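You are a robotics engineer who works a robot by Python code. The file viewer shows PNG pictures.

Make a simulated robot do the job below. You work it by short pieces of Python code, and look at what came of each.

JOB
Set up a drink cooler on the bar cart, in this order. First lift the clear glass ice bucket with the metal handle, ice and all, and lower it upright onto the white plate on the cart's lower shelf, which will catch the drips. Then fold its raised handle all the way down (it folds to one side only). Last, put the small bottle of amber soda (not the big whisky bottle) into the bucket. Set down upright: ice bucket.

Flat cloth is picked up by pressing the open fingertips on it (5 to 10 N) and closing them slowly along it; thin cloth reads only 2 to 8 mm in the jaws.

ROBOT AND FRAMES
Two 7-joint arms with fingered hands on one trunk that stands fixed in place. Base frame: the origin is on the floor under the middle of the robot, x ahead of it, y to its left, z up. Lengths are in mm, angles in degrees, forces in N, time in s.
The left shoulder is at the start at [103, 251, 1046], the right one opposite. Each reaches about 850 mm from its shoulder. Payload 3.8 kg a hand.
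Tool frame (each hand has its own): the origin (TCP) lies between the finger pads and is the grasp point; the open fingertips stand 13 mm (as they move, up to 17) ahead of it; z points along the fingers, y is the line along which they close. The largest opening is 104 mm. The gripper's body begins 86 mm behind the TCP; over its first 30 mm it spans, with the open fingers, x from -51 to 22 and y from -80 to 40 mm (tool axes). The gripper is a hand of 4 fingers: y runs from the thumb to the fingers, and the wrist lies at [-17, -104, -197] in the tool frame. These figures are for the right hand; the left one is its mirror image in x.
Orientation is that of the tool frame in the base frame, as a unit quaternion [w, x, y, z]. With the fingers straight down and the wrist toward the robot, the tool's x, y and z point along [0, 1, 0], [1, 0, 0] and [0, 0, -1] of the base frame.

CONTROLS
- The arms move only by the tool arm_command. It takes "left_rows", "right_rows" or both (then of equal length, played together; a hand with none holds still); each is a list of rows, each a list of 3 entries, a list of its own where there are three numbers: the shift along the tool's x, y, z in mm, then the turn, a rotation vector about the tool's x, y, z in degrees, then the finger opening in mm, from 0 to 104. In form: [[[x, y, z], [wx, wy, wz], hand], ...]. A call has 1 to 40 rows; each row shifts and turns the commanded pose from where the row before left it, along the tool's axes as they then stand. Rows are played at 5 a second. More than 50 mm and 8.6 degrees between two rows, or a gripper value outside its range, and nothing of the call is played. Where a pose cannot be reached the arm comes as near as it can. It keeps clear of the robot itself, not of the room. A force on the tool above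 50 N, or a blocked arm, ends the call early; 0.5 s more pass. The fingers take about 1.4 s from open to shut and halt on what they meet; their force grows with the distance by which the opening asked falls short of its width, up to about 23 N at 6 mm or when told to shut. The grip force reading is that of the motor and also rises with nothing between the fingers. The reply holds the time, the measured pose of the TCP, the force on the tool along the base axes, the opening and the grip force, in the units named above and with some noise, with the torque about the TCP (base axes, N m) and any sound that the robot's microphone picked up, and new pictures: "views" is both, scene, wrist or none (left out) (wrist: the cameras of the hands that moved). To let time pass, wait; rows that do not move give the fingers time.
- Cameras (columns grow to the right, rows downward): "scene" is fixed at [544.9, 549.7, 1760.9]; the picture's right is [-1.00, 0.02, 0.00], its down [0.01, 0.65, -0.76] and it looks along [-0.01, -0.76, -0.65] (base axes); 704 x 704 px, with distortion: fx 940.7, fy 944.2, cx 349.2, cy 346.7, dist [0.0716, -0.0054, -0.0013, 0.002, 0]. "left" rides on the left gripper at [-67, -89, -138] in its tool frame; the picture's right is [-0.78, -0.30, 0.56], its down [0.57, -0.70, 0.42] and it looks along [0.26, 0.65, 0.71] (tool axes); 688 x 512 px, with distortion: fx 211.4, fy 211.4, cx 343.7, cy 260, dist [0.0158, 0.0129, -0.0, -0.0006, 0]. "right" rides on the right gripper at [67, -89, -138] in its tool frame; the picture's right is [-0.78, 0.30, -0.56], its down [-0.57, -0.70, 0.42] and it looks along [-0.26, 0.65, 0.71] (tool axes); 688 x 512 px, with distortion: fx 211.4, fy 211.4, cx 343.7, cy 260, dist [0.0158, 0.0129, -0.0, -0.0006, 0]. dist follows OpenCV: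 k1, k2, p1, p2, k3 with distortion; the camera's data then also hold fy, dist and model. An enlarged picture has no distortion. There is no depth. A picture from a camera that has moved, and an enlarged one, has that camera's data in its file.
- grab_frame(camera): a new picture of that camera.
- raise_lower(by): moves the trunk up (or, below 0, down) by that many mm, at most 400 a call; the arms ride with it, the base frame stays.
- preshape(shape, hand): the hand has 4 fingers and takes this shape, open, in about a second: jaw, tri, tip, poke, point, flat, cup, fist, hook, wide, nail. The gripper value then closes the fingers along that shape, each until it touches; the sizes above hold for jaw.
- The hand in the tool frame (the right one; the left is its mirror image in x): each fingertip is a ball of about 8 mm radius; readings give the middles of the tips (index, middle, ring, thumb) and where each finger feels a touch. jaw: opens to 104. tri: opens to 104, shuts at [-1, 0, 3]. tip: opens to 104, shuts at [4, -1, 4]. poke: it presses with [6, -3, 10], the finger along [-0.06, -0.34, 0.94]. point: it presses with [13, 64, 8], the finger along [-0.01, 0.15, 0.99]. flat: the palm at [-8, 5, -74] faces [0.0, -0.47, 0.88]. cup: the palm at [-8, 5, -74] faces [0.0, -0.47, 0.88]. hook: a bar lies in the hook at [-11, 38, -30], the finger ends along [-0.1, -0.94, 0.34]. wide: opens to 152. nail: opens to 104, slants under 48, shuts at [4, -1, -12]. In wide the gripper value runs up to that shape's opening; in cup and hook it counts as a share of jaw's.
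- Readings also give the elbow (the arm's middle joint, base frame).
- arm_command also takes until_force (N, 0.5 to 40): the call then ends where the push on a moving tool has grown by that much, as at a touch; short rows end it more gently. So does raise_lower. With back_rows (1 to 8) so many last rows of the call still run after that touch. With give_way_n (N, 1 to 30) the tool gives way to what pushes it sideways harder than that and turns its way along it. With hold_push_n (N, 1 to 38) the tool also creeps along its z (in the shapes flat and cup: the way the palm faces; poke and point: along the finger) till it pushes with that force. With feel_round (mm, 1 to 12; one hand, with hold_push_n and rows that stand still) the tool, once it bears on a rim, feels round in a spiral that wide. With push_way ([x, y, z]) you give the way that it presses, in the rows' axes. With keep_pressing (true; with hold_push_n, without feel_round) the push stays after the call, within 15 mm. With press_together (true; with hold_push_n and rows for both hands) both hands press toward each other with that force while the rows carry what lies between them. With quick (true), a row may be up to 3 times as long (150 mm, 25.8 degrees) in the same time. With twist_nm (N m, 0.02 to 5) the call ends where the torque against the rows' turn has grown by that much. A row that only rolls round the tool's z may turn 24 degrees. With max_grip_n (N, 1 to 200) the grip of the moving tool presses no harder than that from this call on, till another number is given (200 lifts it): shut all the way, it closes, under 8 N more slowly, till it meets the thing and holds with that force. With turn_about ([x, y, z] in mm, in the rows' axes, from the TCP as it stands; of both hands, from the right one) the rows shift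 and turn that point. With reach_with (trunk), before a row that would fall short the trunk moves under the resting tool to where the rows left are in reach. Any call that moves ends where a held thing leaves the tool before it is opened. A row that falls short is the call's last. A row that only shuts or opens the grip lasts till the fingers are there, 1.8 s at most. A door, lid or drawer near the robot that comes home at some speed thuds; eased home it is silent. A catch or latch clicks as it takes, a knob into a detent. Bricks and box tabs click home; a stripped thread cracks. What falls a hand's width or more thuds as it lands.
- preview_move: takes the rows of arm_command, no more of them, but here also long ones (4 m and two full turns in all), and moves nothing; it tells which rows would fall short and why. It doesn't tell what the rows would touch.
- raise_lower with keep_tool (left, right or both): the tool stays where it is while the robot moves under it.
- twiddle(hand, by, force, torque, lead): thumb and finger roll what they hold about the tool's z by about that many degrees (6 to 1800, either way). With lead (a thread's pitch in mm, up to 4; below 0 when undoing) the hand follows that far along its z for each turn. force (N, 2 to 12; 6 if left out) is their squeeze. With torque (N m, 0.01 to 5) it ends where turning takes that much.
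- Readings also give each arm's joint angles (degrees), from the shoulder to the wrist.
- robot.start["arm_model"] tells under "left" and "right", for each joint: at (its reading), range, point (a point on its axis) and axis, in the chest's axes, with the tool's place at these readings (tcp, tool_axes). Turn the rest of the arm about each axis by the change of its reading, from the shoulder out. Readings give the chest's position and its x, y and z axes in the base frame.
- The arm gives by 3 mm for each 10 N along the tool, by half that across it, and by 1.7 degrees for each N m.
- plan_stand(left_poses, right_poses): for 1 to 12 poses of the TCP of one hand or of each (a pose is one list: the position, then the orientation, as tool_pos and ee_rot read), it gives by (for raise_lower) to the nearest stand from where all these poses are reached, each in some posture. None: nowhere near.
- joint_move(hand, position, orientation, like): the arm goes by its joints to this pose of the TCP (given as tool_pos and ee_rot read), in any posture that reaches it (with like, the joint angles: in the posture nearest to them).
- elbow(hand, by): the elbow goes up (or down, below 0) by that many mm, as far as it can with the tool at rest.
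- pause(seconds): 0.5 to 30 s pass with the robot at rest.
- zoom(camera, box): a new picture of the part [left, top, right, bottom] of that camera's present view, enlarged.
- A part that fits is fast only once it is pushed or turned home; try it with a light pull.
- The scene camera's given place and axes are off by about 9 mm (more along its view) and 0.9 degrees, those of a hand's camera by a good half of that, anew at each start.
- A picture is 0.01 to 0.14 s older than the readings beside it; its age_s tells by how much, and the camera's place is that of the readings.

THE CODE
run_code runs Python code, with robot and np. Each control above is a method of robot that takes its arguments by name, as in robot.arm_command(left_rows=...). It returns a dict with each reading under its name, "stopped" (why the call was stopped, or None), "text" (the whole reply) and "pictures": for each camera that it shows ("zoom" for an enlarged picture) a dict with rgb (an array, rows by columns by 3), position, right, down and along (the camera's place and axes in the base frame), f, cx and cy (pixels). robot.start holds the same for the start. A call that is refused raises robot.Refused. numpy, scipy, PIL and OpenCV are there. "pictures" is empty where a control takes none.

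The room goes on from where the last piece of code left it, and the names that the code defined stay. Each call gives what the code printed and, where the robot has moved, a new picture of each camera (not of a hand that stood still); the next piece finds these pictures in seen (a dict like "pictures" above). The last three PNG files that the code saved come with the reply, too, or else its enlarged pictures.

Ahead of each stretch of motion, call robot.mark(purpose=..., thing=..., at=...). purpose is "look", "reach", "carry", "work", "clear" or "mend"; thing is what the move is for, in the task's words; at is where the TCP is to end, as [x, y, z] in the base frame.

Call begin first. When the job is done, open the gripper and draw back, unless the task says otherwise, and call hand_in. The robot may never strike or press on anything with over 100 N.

Request:
begin()

```text
The code runs in /workdir/runs/start0.
time_s: 0.0
left_tool_pos: [486.0, -20.4, 1201.6]
left_ee_rot: [0.0, 0.707, 0.707, 0.001]
left_contact_force: [-0.3, -0.6, -0.5]
left_moment: [0.02, -0.03, -0.01]
left_opening: 103.7
left_gripper_force: 0.1
left_shape: jaw
left_fingertips: [[-11.7, 58.8, 3.2], [11.5, 60.4, 3.7], [35.4, 60.6, 0.4], [-0.3, -60.8, 0.5]]
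left_joint angles: [136.6, 4.1, -63.1, 79.8, 81.1, -115.4, 72.9]
left_elbow: [363.1, 249.3, 1233.0]
right_tool_pos: [375.4, -418.0, 1083.9]
right_ee_rot: [0.001, 0.707, 0.707, -0.001]
right_contact_force: [0.2, -0.2, -0.5]
right_moment: [0.0, 0.0, 0.0]
right_opening: 103.7
right_gripper_force: 0.0
right_shape: jaw
right_fingertips: [[11.8, 59.6, 3.2], [-10.8, 60.1, 4.5], [-35.1, 58.6, 0.3], [0.9, -59.6, 0.9]]
right_joint angles: [20.8, 88.7, 48.1, 124.7, 100.0, -106.0, 35.2]
right_elbow: [122.9, -571.9, 1062.6]
trunk travel left (down, up): [-200.0, 556.0]
chest position: [88.3, -1.1, 1049.6]
chest axes: [[0.974, 0.0004, -0.2265], [0.0, 1.0, 0.0015], [0.2265, -0.0015, 0.974]]
at 0 s; pictures: scene, right, left
```

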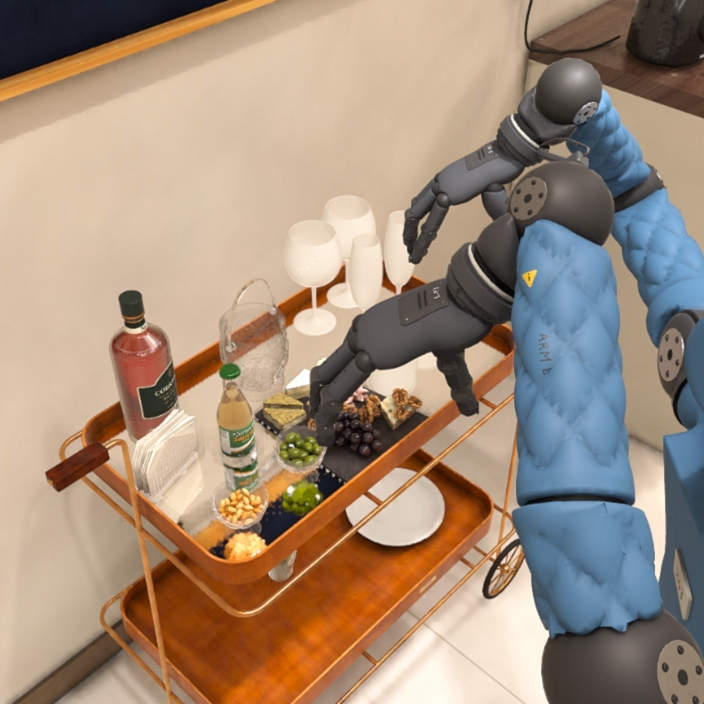

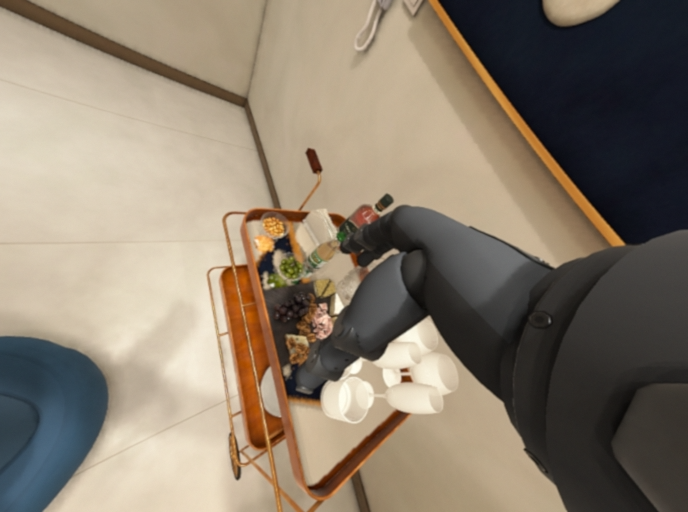

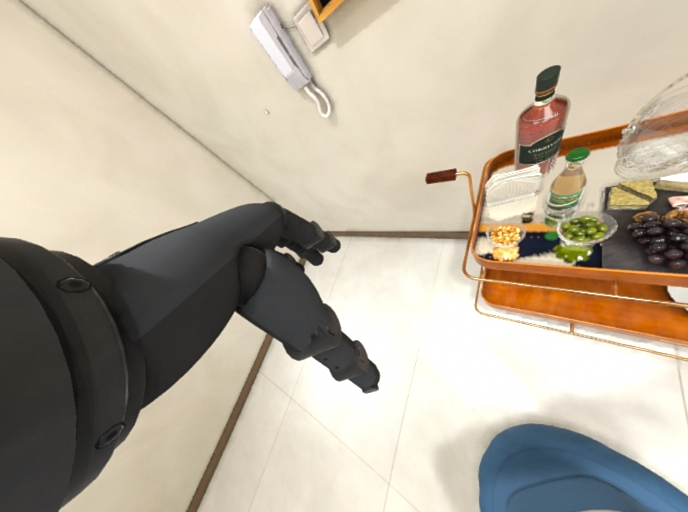

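```python
import numpy as np, cv2, json
from PIL import Image
print(robot.start.keys())
for k,v in robot.start['pictures'].items():
    print(k,{a:(b if a!='rgb' else b.shape) for a,b in v.items()})
print(robot.start['arm_model'])
print(robot.start['text'])
z=robot.zoom(camera='scene',box=[170,240,370,440])
print(z['text']); print({a:(b if a!='rgb' else b.shape) for a,b in z['pictures']['zoom'].items()})
```

```text
dict_keys(['stopped', 'text', 'time_s', 'left_tool_pos', 'left_ee_rot', 'left_contact_force', 'left_moment', 'left_opening', 'left_gripper_force', 'left_shape', 'left_fingertips', 'left_joint angles', 'left_elbow', 'right_tool_pos', 'right_ee_rot', 'right_contact_force', 'right_moment', 'right_opening', 'right_gripper_force', 'right_shape', 'right_fingertips', 'right_joint angles', 'right_elbow', 'trunk travel left (down, up)', 'chest position', 'chest axes', 'pictures', 'arm_model'])
scene {'position': array([ 544.9,  549.7, 1760.9]), 'right': array([-0.9998,  0.0196,  0.    ]), 'down': array([ 0.0128,  0.6513, -0.7587]), 'along': array([-0.0149, -0.7586, -0.6514]), 'f': 940.7, 'cx': 349.2, 'cy': 346.7, 'fy': 944.2, 'dist': array([ 0.0716, -0.0054, -0.0013,  0.002 ,  0.    ]), 'model': 'radial', 'age_s': 0.111, 'rgb': (704, 704, 3)}
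right {'position': array([ 287.1, -350.7, 1222.5]), 'right': array([ 0.2971, -0.776 ,  0.5564]), 'down': array([-0.7007, -0.573 , -0.425 ]), 'along': array([ 0.6486, -0.2636, -0.714 ]), 'f': 211.4, 'cx': 343.7, 'cy': 260.0, 'fy': 211.4, 'dist': array([ 0.0158,  0.0129, -0.    , -0.0006,  0.    ]), 'model': 'radial', 'age_s': 0.111, 'rgb': (512, 688, 3)}
left {'position': array([ 397.2,  -88.5, 1337.3]), 'right': array([-0.2959, -0.7754, -0.5579]), 'down': array([-0.7016,  0.5728, -0.4238]), 'along': array([ 0.6481,  0.2661, -0.7135]), 'f': 211.4, 'cx': 343.7, 'cy': 260.0, 'fy': 211.4, 'dist': array([ 0.0158,  0.0129, -0.    , -0.0006,  0.    ]), 'model': 'radial', 'age_s': 0.127, 'rgb': (512, 688, 3)}
{'left': {'at': [136.57, 4.14, -63.1, 79.83, 81.14, -115.44, 72.88], 'range': [[-66.0, 170.0], [-23.0, 147.0], [-147.0, 147.0], [2.0, 144.0], [-164.0, 164.0], [-115.0, 115.0], [-172.0, 172.0]], 'point': [[16.1, 183.2, 0.0], [16.2, 252.3, -0.1], [82.2, 259.3, 70.2], [228.0, 249.5, 244.8], [234.0, 174.2, 309.8], [201.5, -0.3, 407.1], [243.8, -0.3, 372.0]], 'axis': [[-0.0004, -1.0, 0.0015], [-0.7286, 0.0013, 0.6849], [-0.6831, -0.073, -0.7266], [0.672, -0.4524, -0.5863], [0.1608, 0.862, -0.4808], [-0.6108, -0.2957, -0.7345], [-0.7692, 0.0015, 0.639]], 'slides': [False, False, False, False, False, False, False], 'tcp': [348.3, -17.4, 239.9], 'tool_axes': [[0.0003, 1.0, -0.002], [0.9733, 0.0002, 0.2297], [0.2297, -0.002, -0.9733]]}, 'right': {'at': [20.77, 88.74, 48.05, 124.67, 99.97, -106.0, 35.23], 'range': [[-66.0, 170.0], [-23.0, 147.0], [-147.0, 147.0], [2.0, 144.0], [-164.0, 164.0], [-115.0, 115.0], [-172.0, 172.0]], 'point': [[16.0, -180.0, 0.6], [16.0, -249.0, 0.7], [16.7, -345.7, -1.2], [29.0, -571.8, 22.1], [62.9, -543.4, 111.5], [121.6, -430.8, 269.1], [163.9, -430.9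, 234.0]], 'axis': [[-0.0004, -1.0, 0.0015], [-0.9337, -0.0002, -0.358], [0.0076, -0.9998, -0.0191], [-0.9337, -0.0139, 0.3578], [0.2901, 0.5563, 0.7787], [0.3684, -0.8159, 0.4456], [0.7691, -0.0019, -0.6392]], 'slides': [False, False, False, False, False, False, False], 'tcp': [268.3, -414.5, 101.7], 'tool_axes': [[0.0004, 1.0, -0.0025], [0.9733, 0.0002, 0.2295], [0.2295, -0.0025, -0.9733]]}}
time_s: 0.0
left_tool_pos: [486.0, -20.4, 1201.6]
left_ee_rot: [0.0, 0.707, 0.707, 0.001]
left_contact_force: [-0.3, -0.6, -0.5]
left_moment: [0.02, -0.03, -0.01]
left_opening: 103.7
left_gripper_force: 0.1
left_shape: jaw
left_fingertips: [[-11.7, 58.8, 3.2], [11.5, 60.4, 3.7], [35.4, 60.6, 0.4], [-0.3, -60.8, 0.5]]
left_joint angles: [136.6, 4.1, -63.1, 79.8, 81.1, -115.4, 72.9]
left_elbow: [363.1, 249.3, 1233.0]
right_tool_pos: [375.4, -418.0, 1083.9]
right_ee_rot: [0.001, 0.707, 0.707, -0.001]
right_contact_force: [0.2, -0.2, -0.5]
right_moment: [0.0, 0.0, 0.0]
right_opening: 103.7
right_gripper_force: 0.0
right_shape: jaw
right_fingertips: [[11.8, 59.6, 3.2], [-10.8, 60.1, 4.5], [-35.1, 58.6, 0.3], [0.9, -59.6, 0.9]]
right_joint angles: [20.8, 88.7, 48.1, 124.7, 100.0, -106.0, 35.2]
right_elbow: [122.9, -571.9, 1062.6]
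trunk travel left (down, up): [-200.0, 556.0]
chest position: [88.3, -1.1, 1049.6]
chest axes: [[0.974, 0.0004, -0.2265], [0.0, 1.0, 0.0015], [0.2265, -0.0015, 0.974]]
3.52 times; it has an f, cx and cy of its own
{'position': array([ 544.9,  549.7, 1760.9]), 'right': array([-0.9998,  0.0196,  0.    ]), 'down': array([ 0.0128,  0.6513, -0.7587]), 'along': array([-0.0149, -0.7586, -0.6514]), 'f': 3315.8, 'cx': 630.6, 'cy': 375.3, 'age_s': 0.111, 'rgb': (704, 704, 3)}
at 0 s; pictures: 002_zoom.png
```

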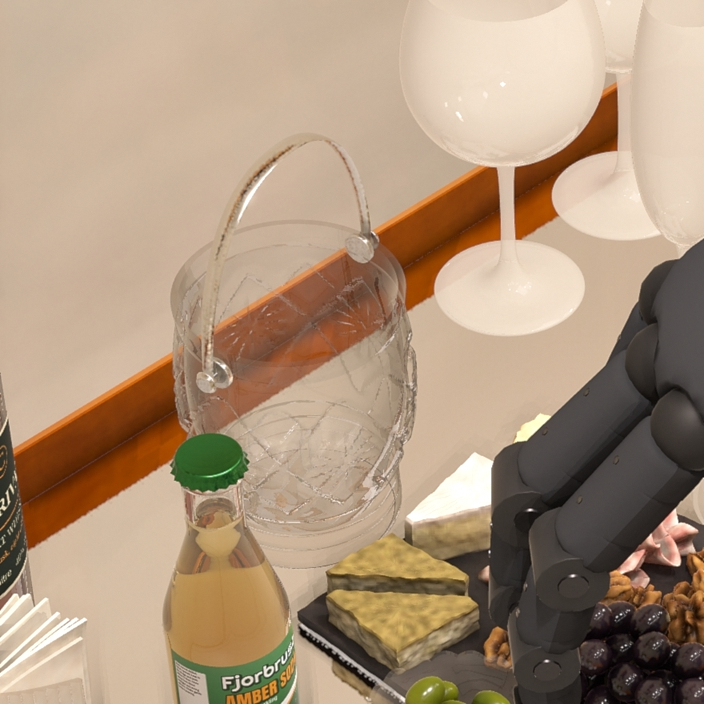

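```python
import os
from scipy.spatial.transform import Rotation as Rot
from scipy.optimize import least_squares
S0=robot.start['pictures']
Z={}
def zoom(name,cam,box):
    z=robot.zoom(camera=cam,box=box)['pictures']['zoom']; Z[name]=z
    Image.fromarray(z['rgb']).save(name+'.png'); return z
Z['s_bucket']=z['pictures']['zoom']
zoom('s_low','scene',[250,400,550,700])
zoom('l_top','left',[478,40,688,250])
zoom('r_top','right',[200,170,480,512])
```

```text
at 0 s; pictures: s_low.png, l_top.png, r_top.png
```

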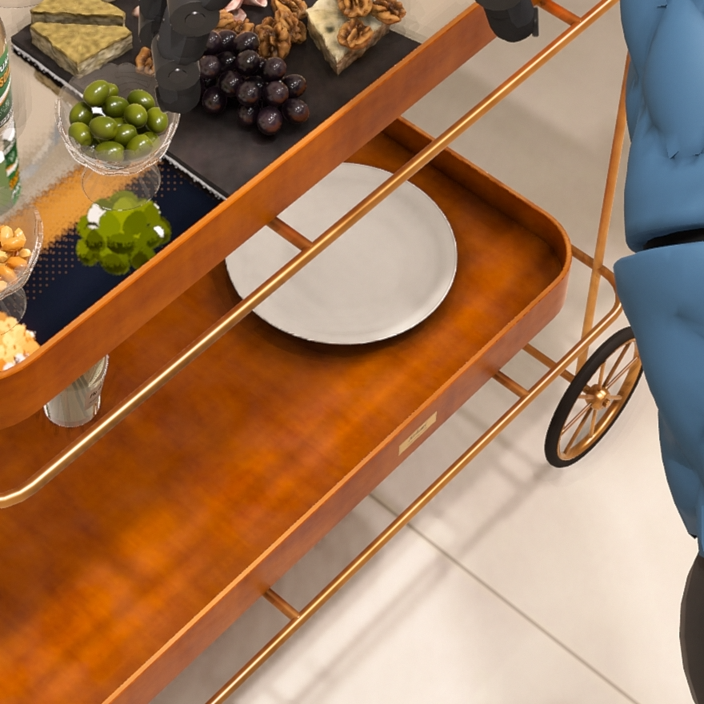

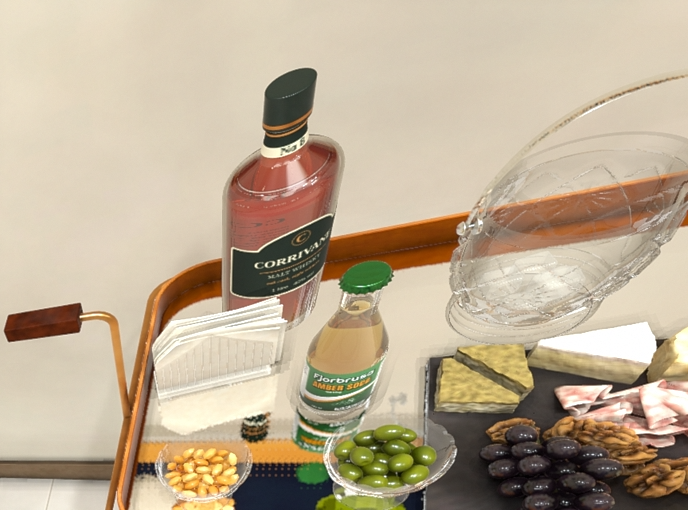

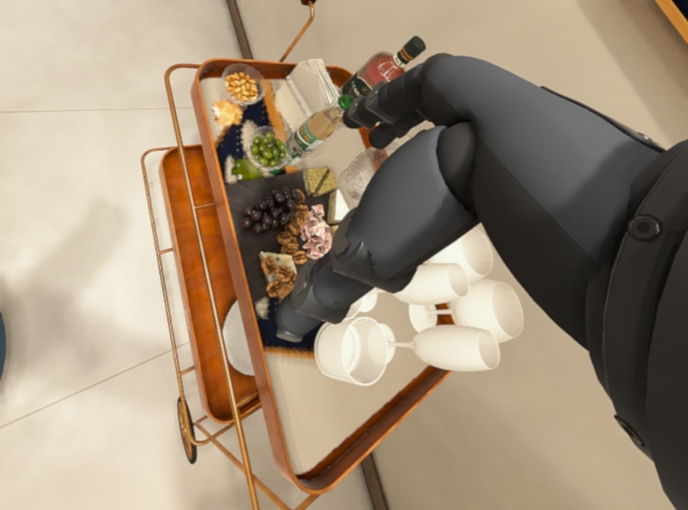

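```python
def ray(p,u,v):
    fx=p['f']; fy=p.get('fy',fx)
    if 'dist' in p and p['dist'] is not None:
        K=np.array([[fx,0,p['cx']],[0,fy,p['cy']],[0,0,1]])
        xy=cv2.undistortPointsIter(np.array([[[u,v]]],float),K,np.array(p['dist']),None,None,(3,50,1e-9))[0,0]
    else: xy=[(u-p['cx'])/fx,(v-p['cy'])/fy]
    d=xy[0]*np.array(p['right'])+xy[1]*np.array(p['down'])+np.array(p['along'])
    return np.array(p['position'],float),d/np.linalg.norm(d)
def proj(p,X):
    X=np.atleast_2d(np.array(X,float))-p['position']
    zc=X@p['along']; x=X@p['right']/zc; y=X@p['down']/zc
    fx=p['f']; fy=p.get('fy',fx)
    if 'dist' in p and p['dist'] is not None:
        k1,k2,p1,p2,k3=p['dist']; r2=x*x+y*y; s=1+k1*r2+k2*r2**2+k3*r2**3
        x,y=x*s+2*p1*x*y+p2*(r2+2*x*x), y*s+p1*(r2+2*y*y)+2*p2*x*y
    return np.stack([fx*x+p['cx'],fy*y+p['cy']],1)
def tri(*obs):
    A=np.zeros((3,3));b=np.zeros(3);rs=[]
    for p,u,v in obs:
        o,d=ray(p,u,v);M=np.eye(3)-np.outer(d,d);A+=M;b+=M@o;rs.append((o,M))
    X=np.linalg.solve(A,b)
    return X.round(1),[round(float(np.linalg.norm(M@(X-o))),1) for o,M in rs]
def atz(p,u,v,z):
    o,d=ray(p,u,v);return (o+d*(z-o[2])/d[2]).round(1)
print('cap',tri((Z['s_bucket'],210,457),(Z['l_top'],366,274),(Z['r_top'],345,102)))
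print('pivotL',tri((Z['s_bucket'],208,380),(Z['l_top'],463,230)))
print('whisky',tri((S0['scene'],130,297),(Z['l_top'],291,82),(Z['r_top'],418,43)))
zoom('s_left','scene',[30,270,330,570])
zoom('l_low','left',[458,180,688,380])
zoom('r_low','right',[200,330,400,512])
```

```text
cap (array([ 695.8, -460. ,  847. ]), [4.6, 1.4, 5.1])
pivotL (array([ 707.5, -556.2,  807.6]), [3.4, 3.4])
whisky (array([ 832.2, -507.5,  945.3]), [3.7, 0.5, 4.0])
at 0 s; pictures: s_left.png, l_low.png, r_low.png
```

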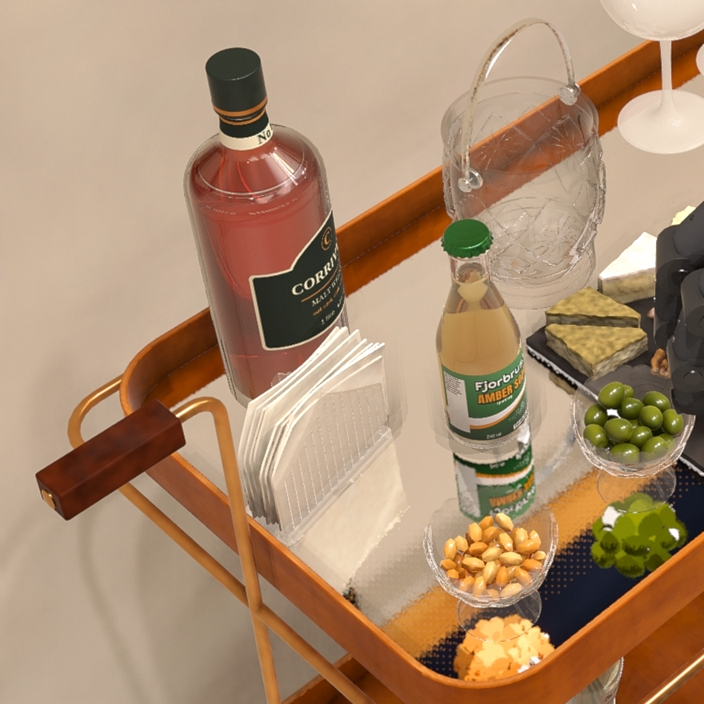

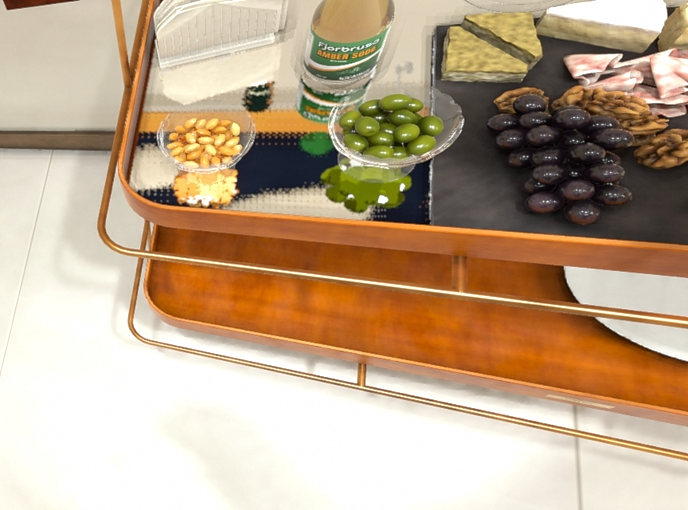

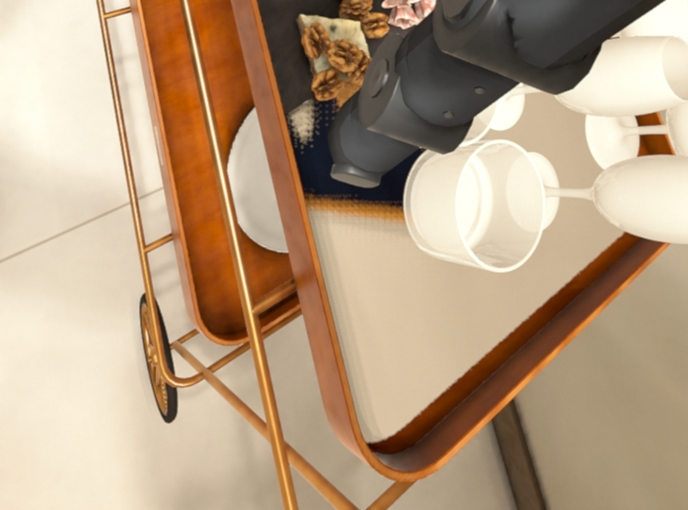

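```python
print('top strut',tri((Z['s_low'],307,246),(Z['l_low'],459,291),(Z['r_top'],194,207)))
print('low strut1',tri((Z['s_low'],298,617),(Z['l_low'],362,386),(Z['r_top'],159,252)))
print('low strut2',tri((Z['s_low'],526,395),(Z['r_low'],146,250)))
print('label',tri((Z['s_low'],418,433),(Z['l_low'],580,402)))
print('wheel',tri((Z['s_low'],597,397),(Z['r_low'],155,358)))
print('board corner',tri((Z['s_bucket'],300,612),(Z['l_top'],428,358)))
print('nuts',tri((Z['s_left'],492,558),(Z['l_low'],205,143),(Z['r_top'],241,86)))
print('olives',tri((Z['s_left'],630,422),(Z['l_low'],390,125),(Z['r_top'],268,150)))
print('cart handle',tri((Z['s_left'],46,497),(Z['l_top'],8,328)))
def ov(name,p,pts=None,lines=None,scale=1):
    im=np.ascontiguousarray(p['rgb'].copy())
    if scale!=1: im=cv2.resize(im,None,fx=scale,fy=scale,interpolation=cv2.INTER_CUBIC)
    for L in (lines or []):
        uv=(proj(p,L)+.5)*scale-.5
        cv2.polylines(im,[np.round(uv*16).astype(np.int32)],False,(0,255,255),1,cv2.LINE_AA,4)
    if pts is not None:
        for uv in (proj(p,pts)+.5)*scale-.5:
            cv2.circle(im,tuple(np.round(uv*16).astype(int).tolist()),48,(255,0,255),1,cv2.LINE_AA,4)
    Image.fromarray(im).save(name+'.png')
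zoom('s_right','scene',[260,170,540,450])
zoom('s_bl','scene',[80,480,304,704])
zoom('s_bk2','scene',[195,270,315,410])
```

```text
top strut (array([ 476.8, -359.7,  668.7]), [4.7, 1.5, 4.5])
low strut1 (array([ 477.3, -359.1,  239.3]), [1.3, 1.6, 1.3])
low strut2 (array([ 278.2, -559.5,  239.4]), [2.2, 2.2])
label (array([ 376.6, -498.1,  276.5]), [0.7, 0.7])
wheel (array([ 182.4, -674.7,   76.1]), [4.8, 4.8])
board corner (array([ 672.4, -521.3,  700.3]), [2.0, 2.0])
nuts (array([ 677.4, -301.6,  735.1]), [3.5, 1.1, 2.5])
olives (array([ 597.7, -404.1,  739.3]), [4.5, 1.3, 5.5])
cart handle (array([ 906.7, -252.6,  850.5]), [2.5, 2.5])
at 0 s; pictures: s_right.png, s_bl.png, s_bk2.png
```

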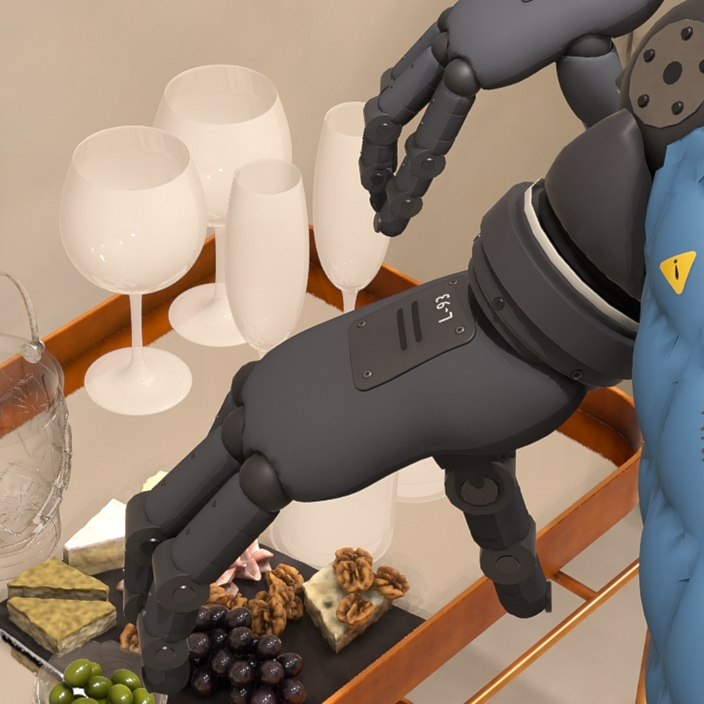

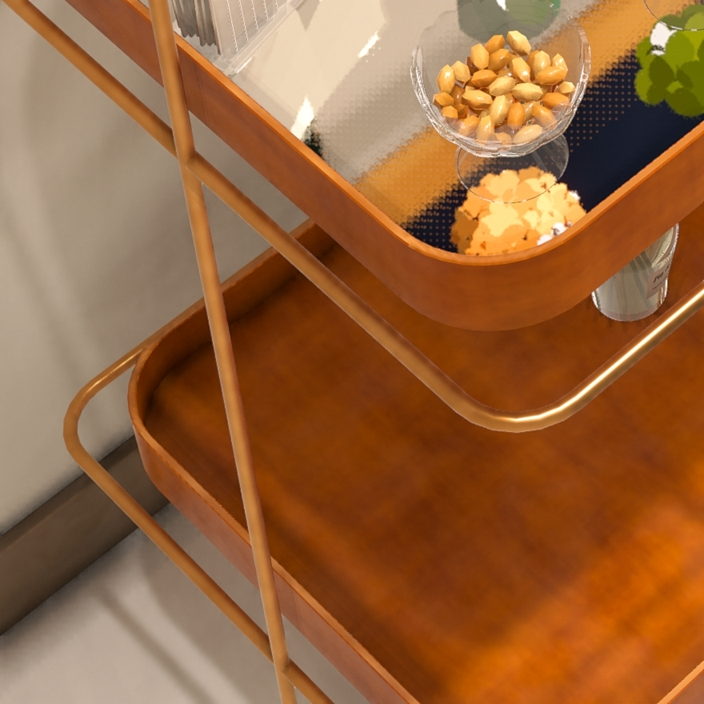

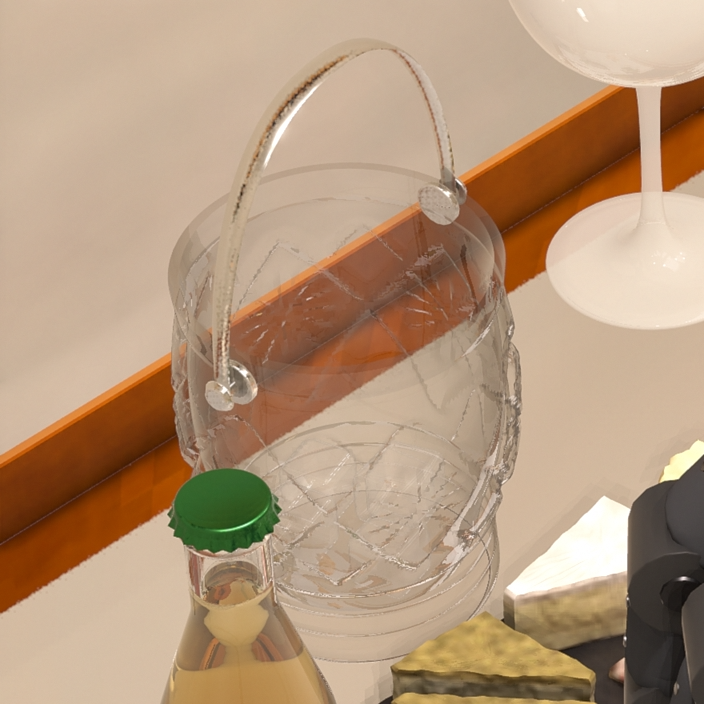

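```python
c45=np.sqrt(.5)
EB=np.array([c45,-c45,0]); EA=np.array([c45,c45,0]); EZ=np.array([0,0,1.]); O=np.array([477.,-359.,0])
def toC(X): X=np.array(X,float)-O; return np.stack([X@EB,X@EA,X@EZ],-1).round(1)
def frC(b,a,z): return O+b*EB+a*EA+z*EZ
def circ(c,r,n=72):
    t=np.linspace(0,2*np.pi,n+1); return np.array(c)+r*np.stack([np.cos(t),np.sin(t),0*t],1)
def fitcirc(obs,x0):
    def res(x):
        out=[]
        for p,pts in obs:
            for u,v in pts:
                o,d=ray(p,u,v); X=o+d*(x[2]-o[2])/d[2]
                out.append(np.hypot(*(X[:2]-x[:2]))-x[3])
        return out
    r=least_squares(res,x0); return r.x.round(1),np.round(r.fun,1)
pl_obs=[(Z['s_low'],[(457,258),(345,344),(226,265),(350,163),(420,190),(430,314),(262,318)]),
 (Z['r_low'],[(228,175),(250,111),(245,232),(285,252)]),
 (Z['l_low'],[(565,270),(600,320),(686,360)])]
x,r=fitcirc(pl_obs,[430,-610,275,90]); print('plate',x,toC(x[:3]),r)
bk_obs=[(Z['s_bk2'],[(168,275),(345,163),(506,265),(215,200),(460,193)]),(Z['l_top'],[(640,132),(560,147),(500,185),(686,138)])]
x,r=fitcirc(bk_obs,[660,-600,820,60]); print('bucket rim',x,toC(x[:3]),r)
for nm,p in [('cap',[695.8,-460,847]),('pivL',[707.5,-556.2,807.6]),('whisky',[832,-507,945]),('label',[376.6,-498.1,276.5]),('nuts',[677,-302,735]),('olives',[598,-404,739]),('wheel',[182,-675,76])]: print(nm,toC(p))
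for z in (800,808,815): print('pivR',z,atz(Z['s_bk2'],455,190,z),'pivL',atz(Z['s_bk2'],219,396,z))
zoom('l_bk','left',[598,60,688,190])
zoom('r_bk','right',[310,230,400,320])
zoom('r_gl','right',[310,300,470,440])
```

```text
plate [ 427.  -683.9  279.1  101. ] [ 194.4 -265.1  279.1] [-2.8 -2.   0.2  0.1 -2.1 -2.8 -0.6  0.8 -0.2  3.7  3.1  1.4  1.1  0.2]
bucket rim [ 676.7 -621.1  804.9   52.7] [326.5 -44.1 804.9] [ 2.   4.8 -0.   5.   2.1 -4.3 -2.8 -1.5 -5.2]
cap [226.1  83.3 847. ]
pivL [302.4  23.5 807.6]
whisky [355.7 146.4 945. ]
label [  27.4 -169.4  276.5]
nuts [101.1 181.7 735. ]
olives [117.4  53.7 739. ]
wheel [  14.8 -432.    76. ]
pivR 800 [ 642.4 -669.7  800. ] pivL [ 711.4 -568.1  800. ]
pivR 808 [ 641.6 -659.5  808. ] pivL [ 710.  -558.8  808. ]
pivR 815 [ 640.9 -650.6  815. ] pivL [ 708.8 -550.6  815. ]
at 0 s; pictures: l_bk.png, r_bk.png, r_gl.png
```

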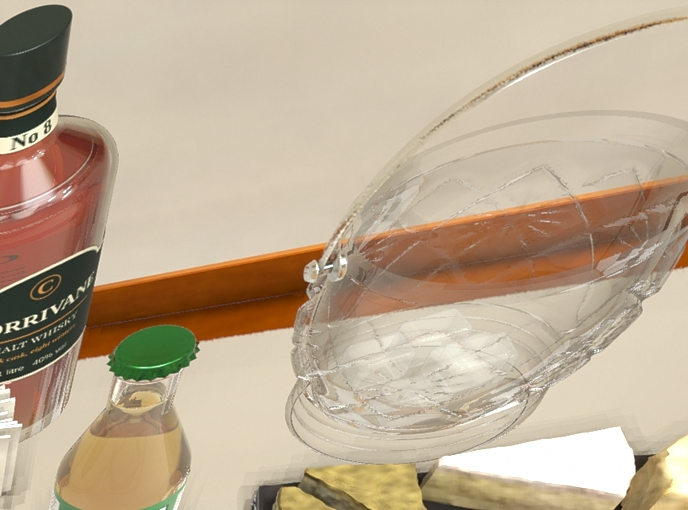

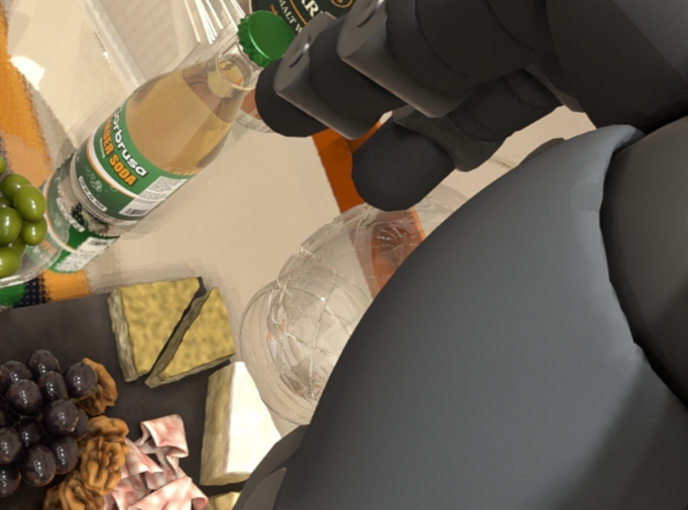

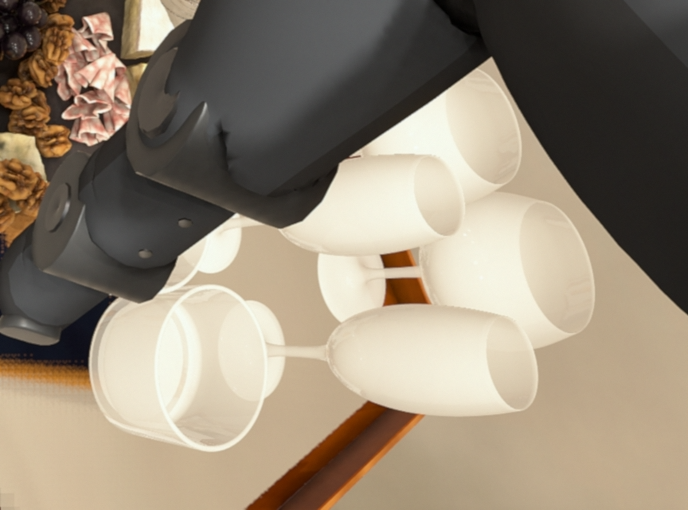

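```python
def qR(q): return Rot.from_quat([q[1],q[2],q[3],q[0]]).as_matrix()
def Rq(R):
    q=Rot.from_matrix(R).as_quat(); return [float(q[3]),float(q[0]),float(q[1]),float(q[2])]
for k in Z: Z[k]['cam']={'s':'scene','l':'left','r':'right'}[k[0]]
for k in S0: S0[k]['cam']=k
CAL={k:np.zeros(6) for k in ('scene','left','right')}
def cor(p,cal=None):
    c=(cal or CAL)[p['cam']]
    M=np.stack([p['right'],p['down'],p['along']],1).astype(float)
    U,_,Vt=np.linalg.svd(M); M=U@Vt
    M2=M@Rot.from_rotvec(np.radians(c[3:])).as_matrix()
    q=dict(p); q['position']=np.array(p['position'])+M@c[:3]; q['right'],q['down'],q['along']=M2.T
    return q
F={
'cap':[('s_bk2',224,501),('l_bk',153,347),('r_bk',268,36)],
'pivL':[('s_bk2',217,397),('l_bk',310,270)],
'tstrut':[('s_low',307,246),('l_low',459,291),('r_top',194,207)],
'lstrut1':[('s_low',298,617),('l_low',362,386),('r_top',159,252),('r_low',104,16)],
'lstrut2':[('s_low',526,395),('r_low',146,250)],
'label':[('s_low',418,433),('l_low',580,402)],
'g2':[('s_right',221,92),('r_gl',557,270)],
'f1':[('s_right',268,175),('r_gl',438,195)],
'f2':[('s_right',350,118),('r_gl',512,362)],
'whisky':[('s_left',234,65),('l_top',292,81),('r_top',418,43)],
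'chandle':[('s_left',46,497),('l_top',8,328)],
'cheese1':[('s_bucket',394,535),('l_bk',416,464),('r_bk',218,288)],
}
def bundle(F,extra=None,sig=2.0,verbose=True):
    names=list(F); X0=[tri(*[(cor(Z[n]),u,v) for n,u,v in F[k]])[0] for k in names]
    cams=['scene','left','right']
    def res(x):
        cal={c:x[6*i:6*i+6] for i,c in enumerate(cams)}; out=[]
        cache={}
        P={k:x[18+3*i:21+3*i] for i,k in enumerate(names)}
        for k in names:
            for n,u,v in F[k]:
                if n not in cache: cache[n]=cor(Z[n],cal)
                out+=list((proj(cache[n],P[k])[0]-[u,v])/sig)
        out+=list(cal['scene']/[5,5,8,.55,.55,.55])+list(cal['left']/[3,3,4,.33,.33,.33])+list(cal['right']/[3,3,4,.33,.33,.33])
        if extra: out+=extra(cal,P)
        return np.array(out)
    r=least_squares(res,np.concatenate([CAL[c] for c in cams]+X0),loss='soft_l1',f_scale=2)
    cal={c:r.x[6*i:6*i+6] for i,c in enumerate(cams)}; P={k:r.x[18+3*i:21+3*i] for i,k in enumerate(names)}
    if verbose:
        for c in cams: print(c,cal[c].round(2))
        for k in names: print(k,P[k].round(1),toC(P[k]),[(proj(cor(Z[n],cal),P[k])[0]-[u,v]).round(1).tolist() for n,u,v in F[k]])
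    return cal,P
def ex(cal,P): return [(P['lstrut1'][2]-P['lstrut2'][2])/1.,*((P['lstrut1'][:2]-P['tstrut'][:2])/1.5),(P['f1'][2]-P['f2'][2])/1.5]
cal,P=bundle(F,ex); CAL.update(cal)
st=robot.start
tips=[]
for h in ('left','right'):
    R=qR(st[h+'_ee_rot']); tips+=[np.array(st[h+'_tool_pos'])+R@np.array(t) for t in st[h+'_fingertips']]
ov('o1',cor(Z['s_right']),pts=tips)
```

```text
scene [ 0.94  5.76 -0.83 -0.02  0.17  0.42]
left [ 1.35 -0.93  0.8  -0.13 -0.11  0.16]
right [ 0.9  -0.77 -3.03  0.07 -0.08  0.01]
cap [ 692.7 -455.9  849.6] [221.   84.  849.6] [[-0.8, 1.7], [4.6, 0.2], [0.4, -2.8]]
pivL [ 704.2 -546.7  811.3] [293.4  27.9 811.3] [[0.0, 0.1], [-0.0, -0.1]]
tstrut [ 476.8 -357.6  665. ] [ -1.2   0.9 665. ] [[0.2, 0.5], [0.6, 0.5], [1.6, -1.6]]
lstrut1 [ 476.7 -357.6  229.4] [ -1.2   0.7 229.4] [[-1.1, 1.0], [1.5, 0.2], [-0.2, 0.4], [-0.1, -0.2]]
lstrut2 [ 275.7 -558.1  229.2] [  -1.5 -283.1  229.2] [[0.4, -1.0], [-0.8, -1.0]]
label [ 374.  -498.   263.9] [  25.5 -171.1  263.9] [[-0.9, -0.2], [0.2, 1.2]]
g2 [ 512.3 -856.7  866.8] [ 376.8 -326.9  866.8] [[0.0, 0.2], [0.2, -0.0]]
f1 [ 487.1 -702.   901.1] [ 249.7 -235.3  901.1] [[-1.6, 1.4], [-0.0, 1.5]]
f2 [ 427.3 -770.5  899.9] [ 255.8 -326.1  899.9] [[2.8, -0.5], [1.0, -1.9]]
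whisky [ 825.7 -501.6  948.3] [347.5 145.7 948.3] [[-0.3, 0.0], [0.6, 0.3], [0.1, -0.8]]
chandle [ 903.9 -250.6  850.3] [225.3 378.5 850.3] [[0.4, 0.7], [-0.2, -1.7]]
cheese1 [ 623.3 -520.7  748.5] [217.8 -10.9 748.5] [[1.4, -9.8], [-27.5, -0.7], [-1.3, 10.5]]
at 0 s; pictures: o1.png
```

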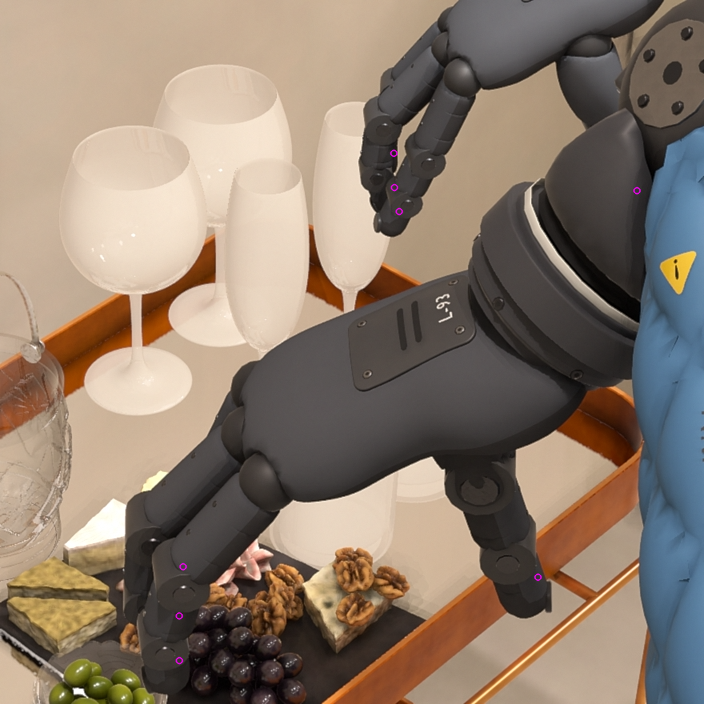

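```python
del F['cheese1']
KN=[('s_right',tips[2],166,670),('s_right',tips[3],522,592),('s_right',tips[4],391,220)]
def ex(cal,P):
    o=[(P['lstrut1'][2]-P['lstrut2'][2])/1.,*((P['lstrut1'][:2]-P['tstrut'][:2])/1.5),(P['f1'][2]-P['f2'][2])/1.5]
    for n,X,u,v in KN: o+=list((proj(cor(Z[n],cal),X)[0]-[u,v])/3)
    return o
cal,P=bundle(F,ex); CAL.update(cal)
for n,X,u,v in KN: print(proj(cor(Z[n]),X)[0]-[u,v])
C=lambda n:cor(Z[n])
x,r=fitcirc([(cor(p),q) for p,q in pl_obs],[430,-610,275,90]); print('plate',x,toC(x[:3]),r)
bk_obs=[(C('s_bk2'),[(168,275),(345,163),(506,265),(215,200),(460,193)]),(C('l_bk'),[(600,111),(500,128),(420,163),(686,121)])]
x,r=fitcirc(bk_obs,[660,-600,820,60]); print('bucket rim',x,toC(x[:3]),r); rim=x
zp=P['pivL'][2]
pR=atz(C('s_bk2'),457,189,zp); print('pivR',pR,toC(pR),'mid',(pR+P['pivL'])/2,np.linalg.norm(pR-P['pivL']))
ov('o1',C('s_bk2'),lines=[circ(rim[:3],rim[3])],pts=[pR,P['pivL']])
ov('o2',C('l_bk'),lines=[circ(rim[:3],rim[3])],pts=[pR,P['pivL']])
ov('o3',C('r_bk'),lines=[circ(rim[:3],rim[3])],pts=[pR,P['pivL']])
```

```text
scene [ 6.52  0.57 -3.17 -0.1   0.09  0.31]
left [ 1.24  0.32 -2.   -0.    0.18  0.24]
right [ 3.72 -1.23 -3.41 -0.15 -0.15 -0.09]
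cap [ 689.3 -458.5  851.5] [220.5  79.7 851.5] [[-0.0, 0.5], [0.6, -0.1], [0.3, -0.6]]
pivL [ 702.1 -555.   807.9] [297.7  20.6 807.9] [[-0.0, -0.1], [0.0, 0.1]]
tstrut [ 472.6 -361.   665.6] [ -1.7  -4.5 665.6] [[0.3, 0.1], [0.1, -0.0], [0.9, 0.2]]
lstrut1 [ 472.5 -361.3  227.8] [ -1.6  -4.8 227.8] [[-1.3, 0.2], [-0.3, -0.0], [-0.6, 1.0], [-0.7, 1.0]]
lstrut2 [ 271.7 -562.1  227.7] [  -1.5 -288.8  227.7] [[-0.3, -1.0], [-1.2, -0.3]]
label [ 368.4 -506.8  255. ] [  27.7 -181.3  255. ] [[-0.2, -0.1], [0.0, 0.3]]
g2 [ 509.7 -855.1  871.5] [ 374.  -327.7  871.5] [[0.0, 0.2], [0.2, -0.0]]
f1 [ 484.3 -700.1  906.6] [ 246.3 -236.1  906.6] [[-1.5, 1.1], [-0.2, 1.4]]
f2 [ 425.1 -768.1  905.5] [ 252.5 -326.   905.5] [[2.5, -0.5], [0.8, -1.7]]
whisky [ 823.4 -506.6  948.5] [349.3 140.6 948.5] [[0.2, -0.6], [-0.5, 0.7], [0.9, 0.6]]
chandle [ 902.2 -255.1  848.8] [227.2 374.1 848.8] [[0.3, 0.5], [-0.1, -1.3]]
[-0.82403496  2.00618283]
[ 1.56349104 -2.97310169]
[ 0.29006513 -0.98009219]
plate [ 420.4 -689.5  265.7  100.7] [ 193.7 -273.7  265.7] [ 0.4  0.1 -0.5  0.1 -0.6  0.5 -0.2 -1.5  1.4  0.2  0.6  0.4 -0.3 -0.5]
bucket rim [ 668.8 -619.1  805.1   53.3] [319.5 -48.3 805.1] [ 0.4  1.8  0.2  2.2  0.3 -0.7 -0.3 -1.5 -2.5]
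pivR [ 631.9 -655.8  807.9] [ 319.4 -100.3  807.9] mid [ 667.00310319 -605.37518871  807.92035872] 122.88026467779471
at 0 s; pictures: o1.png, o2.png, o3.png
```

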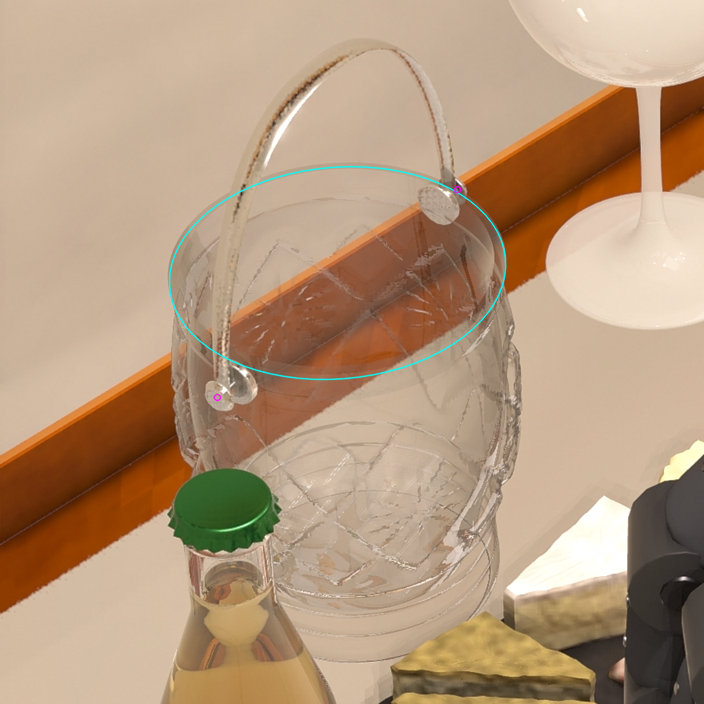

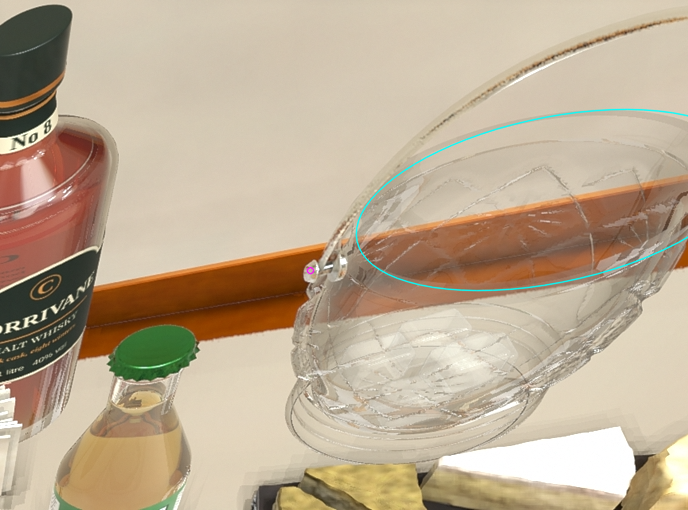

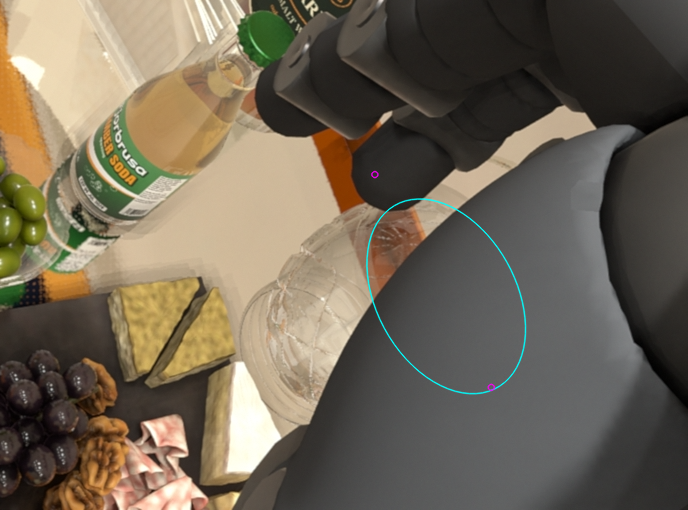

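```python
def curvefit(fun,obs,x0,prior=None):
    def res(x):
        L=fun(x); out=[]
        for key,p,pts in obs:
            uv=proj(p,L[key]); A=uv[:-1]; D=uv[1:]-A
            for q in pts:
                t=np.clip(((q-A)*D).sum(1)/((D*D).sum(1)+1e-9),0,1); E=A+t[:,None]*D-q; i=np.argmin((E*E).sum(1))
                s=np.sign(D[i,0]*E[i,1]-D[i,1]*E[i,0]); out.append(s*np.linalg.norm(E[i]))
        if prior: out+=list(prior(x))
        return out
    r=least_squares(res,x0,diff_step=1e-4); return r.x,np.round(r.fun,1)
def bucket(x):
    cx,cy,zp,yaw,hw,hh,tilt,zr,rr,zb,rb=x
    u=np.array([np.cos(np.radians(yaw)),np.sin(np.radians(yaw)),0]); n=np.array([u[1],-u[0],0])
    up=EZ*np.cos(np.radians(tilt))+n*np.sin(np.radians(tilt)); t=np.linspace(0,np.pi,90)[:,None]
    c=np.array([cx,cy,zp])
    return {'h':c+hw*np.cos(t)*u+hh*np.sin(t)*up,'rim':circ([cx,cy,zr],rr),'base':circ([cx,cy,zb],rb),'pv':np.array([c+(hw+3)*u,c-(hw+3)*u])}
obs=[('h',C('s_bk2'),np.array([(222,340),(228,260),(245,180),(275,110),(320,65),(370,44),(410,62),(435,110),(448,165)])),
('h',C('l_bk'),np.array([(345,222),(400,160),(470,102),(550,57),(620,29),(680,14)])),
('rim',C('s_bk2'),np.array([(168,275),(345,163),(506,265),(215,200),(460,193)])),('rim',C('l_bk'),np.array([(600,111),(500,128),(420,163),(686,121)])),
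('base',C('l_bk'),np.array([(286,415),(320,452),(400,463),(480,448),(535,410)])),('base',C('s_bk2'),np.array([(500,570),(470,625),(360,661)])),
('base',C('r_bk'),np.array([(240,340),(255,385),(300,424)]))]
def pr(x):
    b=bucket(x)['pv']; return list(proj(C('s_bk2'),b[0])[0]-[217,397])+list(proj(C('l_bk'),b[0])[0]-[310,270])+list((proj(C('s_bk2'),b[1])[0]-[457,189])/2)
xb,r=curvefit(bucket,obs,[667,-605,808,55,59,70,0.5,818,53,690,45],pr); print(xb.round(1),r)
B=bucket(xb)
ov('o1',C('s_bk2'),lines=[B['h'],B['rim'],B['base']],pts=B['pv'])
ov('o2',C('l_bk'),lines=[B['h'],B['rim'],B['base']],pts=B['pv'])
def rrect(b0,b1,a0,a1,r,z):
    pts=[]
    for (cb,ca,t0) in [(b1-r,a1-r,0),(b0+r,a1-r,90),(b0+r,a0+r,180),(b1-r,a0+r,270)]:
        for t in np.radians(np.linspace(t0,t0+90,10)): pts.append(frC(cb+r*np.cos(t),ca+r*np.sin(t),z))
    pts.append(pts[0]); pts=np.array(pts)
    return np.concatenate([np.linspace(pts[i],pts[i+1],8,endpoint=False) for i in range(len(pts)-1)]+[pts[-1:]])
def cart(x):
    b0,b1,a0,a1,r,zt,zl=x
    return {'t':rrect(b0,b1,a0,a1,r,zt),'l':rrect(b0,b1,a0,a1,r,zl)}
obs=[('t',C('s_bl'),np.array([(250,110),(400,235),(490,262),(600,208),(700,128)])),('t',C('s_low'),np.array([(100,304),(300,148),(470,8)])),
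('t',C('s_bk2'),np.array([(10,458),(160,365),(600,95)])),('t',C('r_low'),np.array([(262,40),(315,260),(362,445),(410,478),(560,343),(660,248)])),
('t',C('l_low'),np.array([(122,170),(200,210),(430,227),(680,245),(140,60)])),
('l',C('s_low'),np.array([(110,700),(400,437),(555,290),(568,250),(500,183),(420,130)])),('l',C('s_bl'),np.array([(132,400),(250,540),(400,690),(220,290)])),
('l',C('r_low'),np.array([(150,100),(190,300),(222,343)])),('l',C('l_low'),np.array([(148,290),(250,333),(500,382)]))]
xc,r=curvefit(cart,obs,[30,430,-440,250,40,715,280]); print(xc.round(1),r)
K=cart(xc); ov('o3',cor(S0['scene']),lines=[K['t'],K['l']],scale=1.5)
```

```text
[ 6.673e+02 -6.074e+02  8.070e+02  5.570e+01  5.940e+01  8.730e+01
  3.000e-01  8.147e+02  5.290e+01  6.874e+02  4.470e+01] [-2.4 -1.   2.7  5.3 -0.   2.4  3.7 -0.  -0.8  0.  -0.5  0.1 -2.7 -4.1
 -3.3 -1.4 -3.   0.4 -4.9 -0.   0.8  3.1  8.   0.7 -2.4 -0.9  0.5 -0.3
  1.3 -1.  -4.  -1.3  3.8  5.8  3.8 -0.8  0.3  0.5  0.1  0.  -1.9]
[  31.8  414.8 -421.4  256.6   52.1  713.6  272.3] [  5.2   9.9   6.3   1.4   1.2  -0.1  -3.4  -0.5   3.7   3.1   3.6  -0.9
  -1.8  -1.8  -0.1   3.2   0.8   6.6   1.1   2.    3.3   3.8   3.1  -4.2
  -3.4   1.3  -2.4  -2.4 -10.8  -8.5  -9.2  -7.9  -5.2  -3.9  -1.   -2.2
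   0.9  -1.7]
at 0 s; pictures: o1.png, o2.png, o3.png
```

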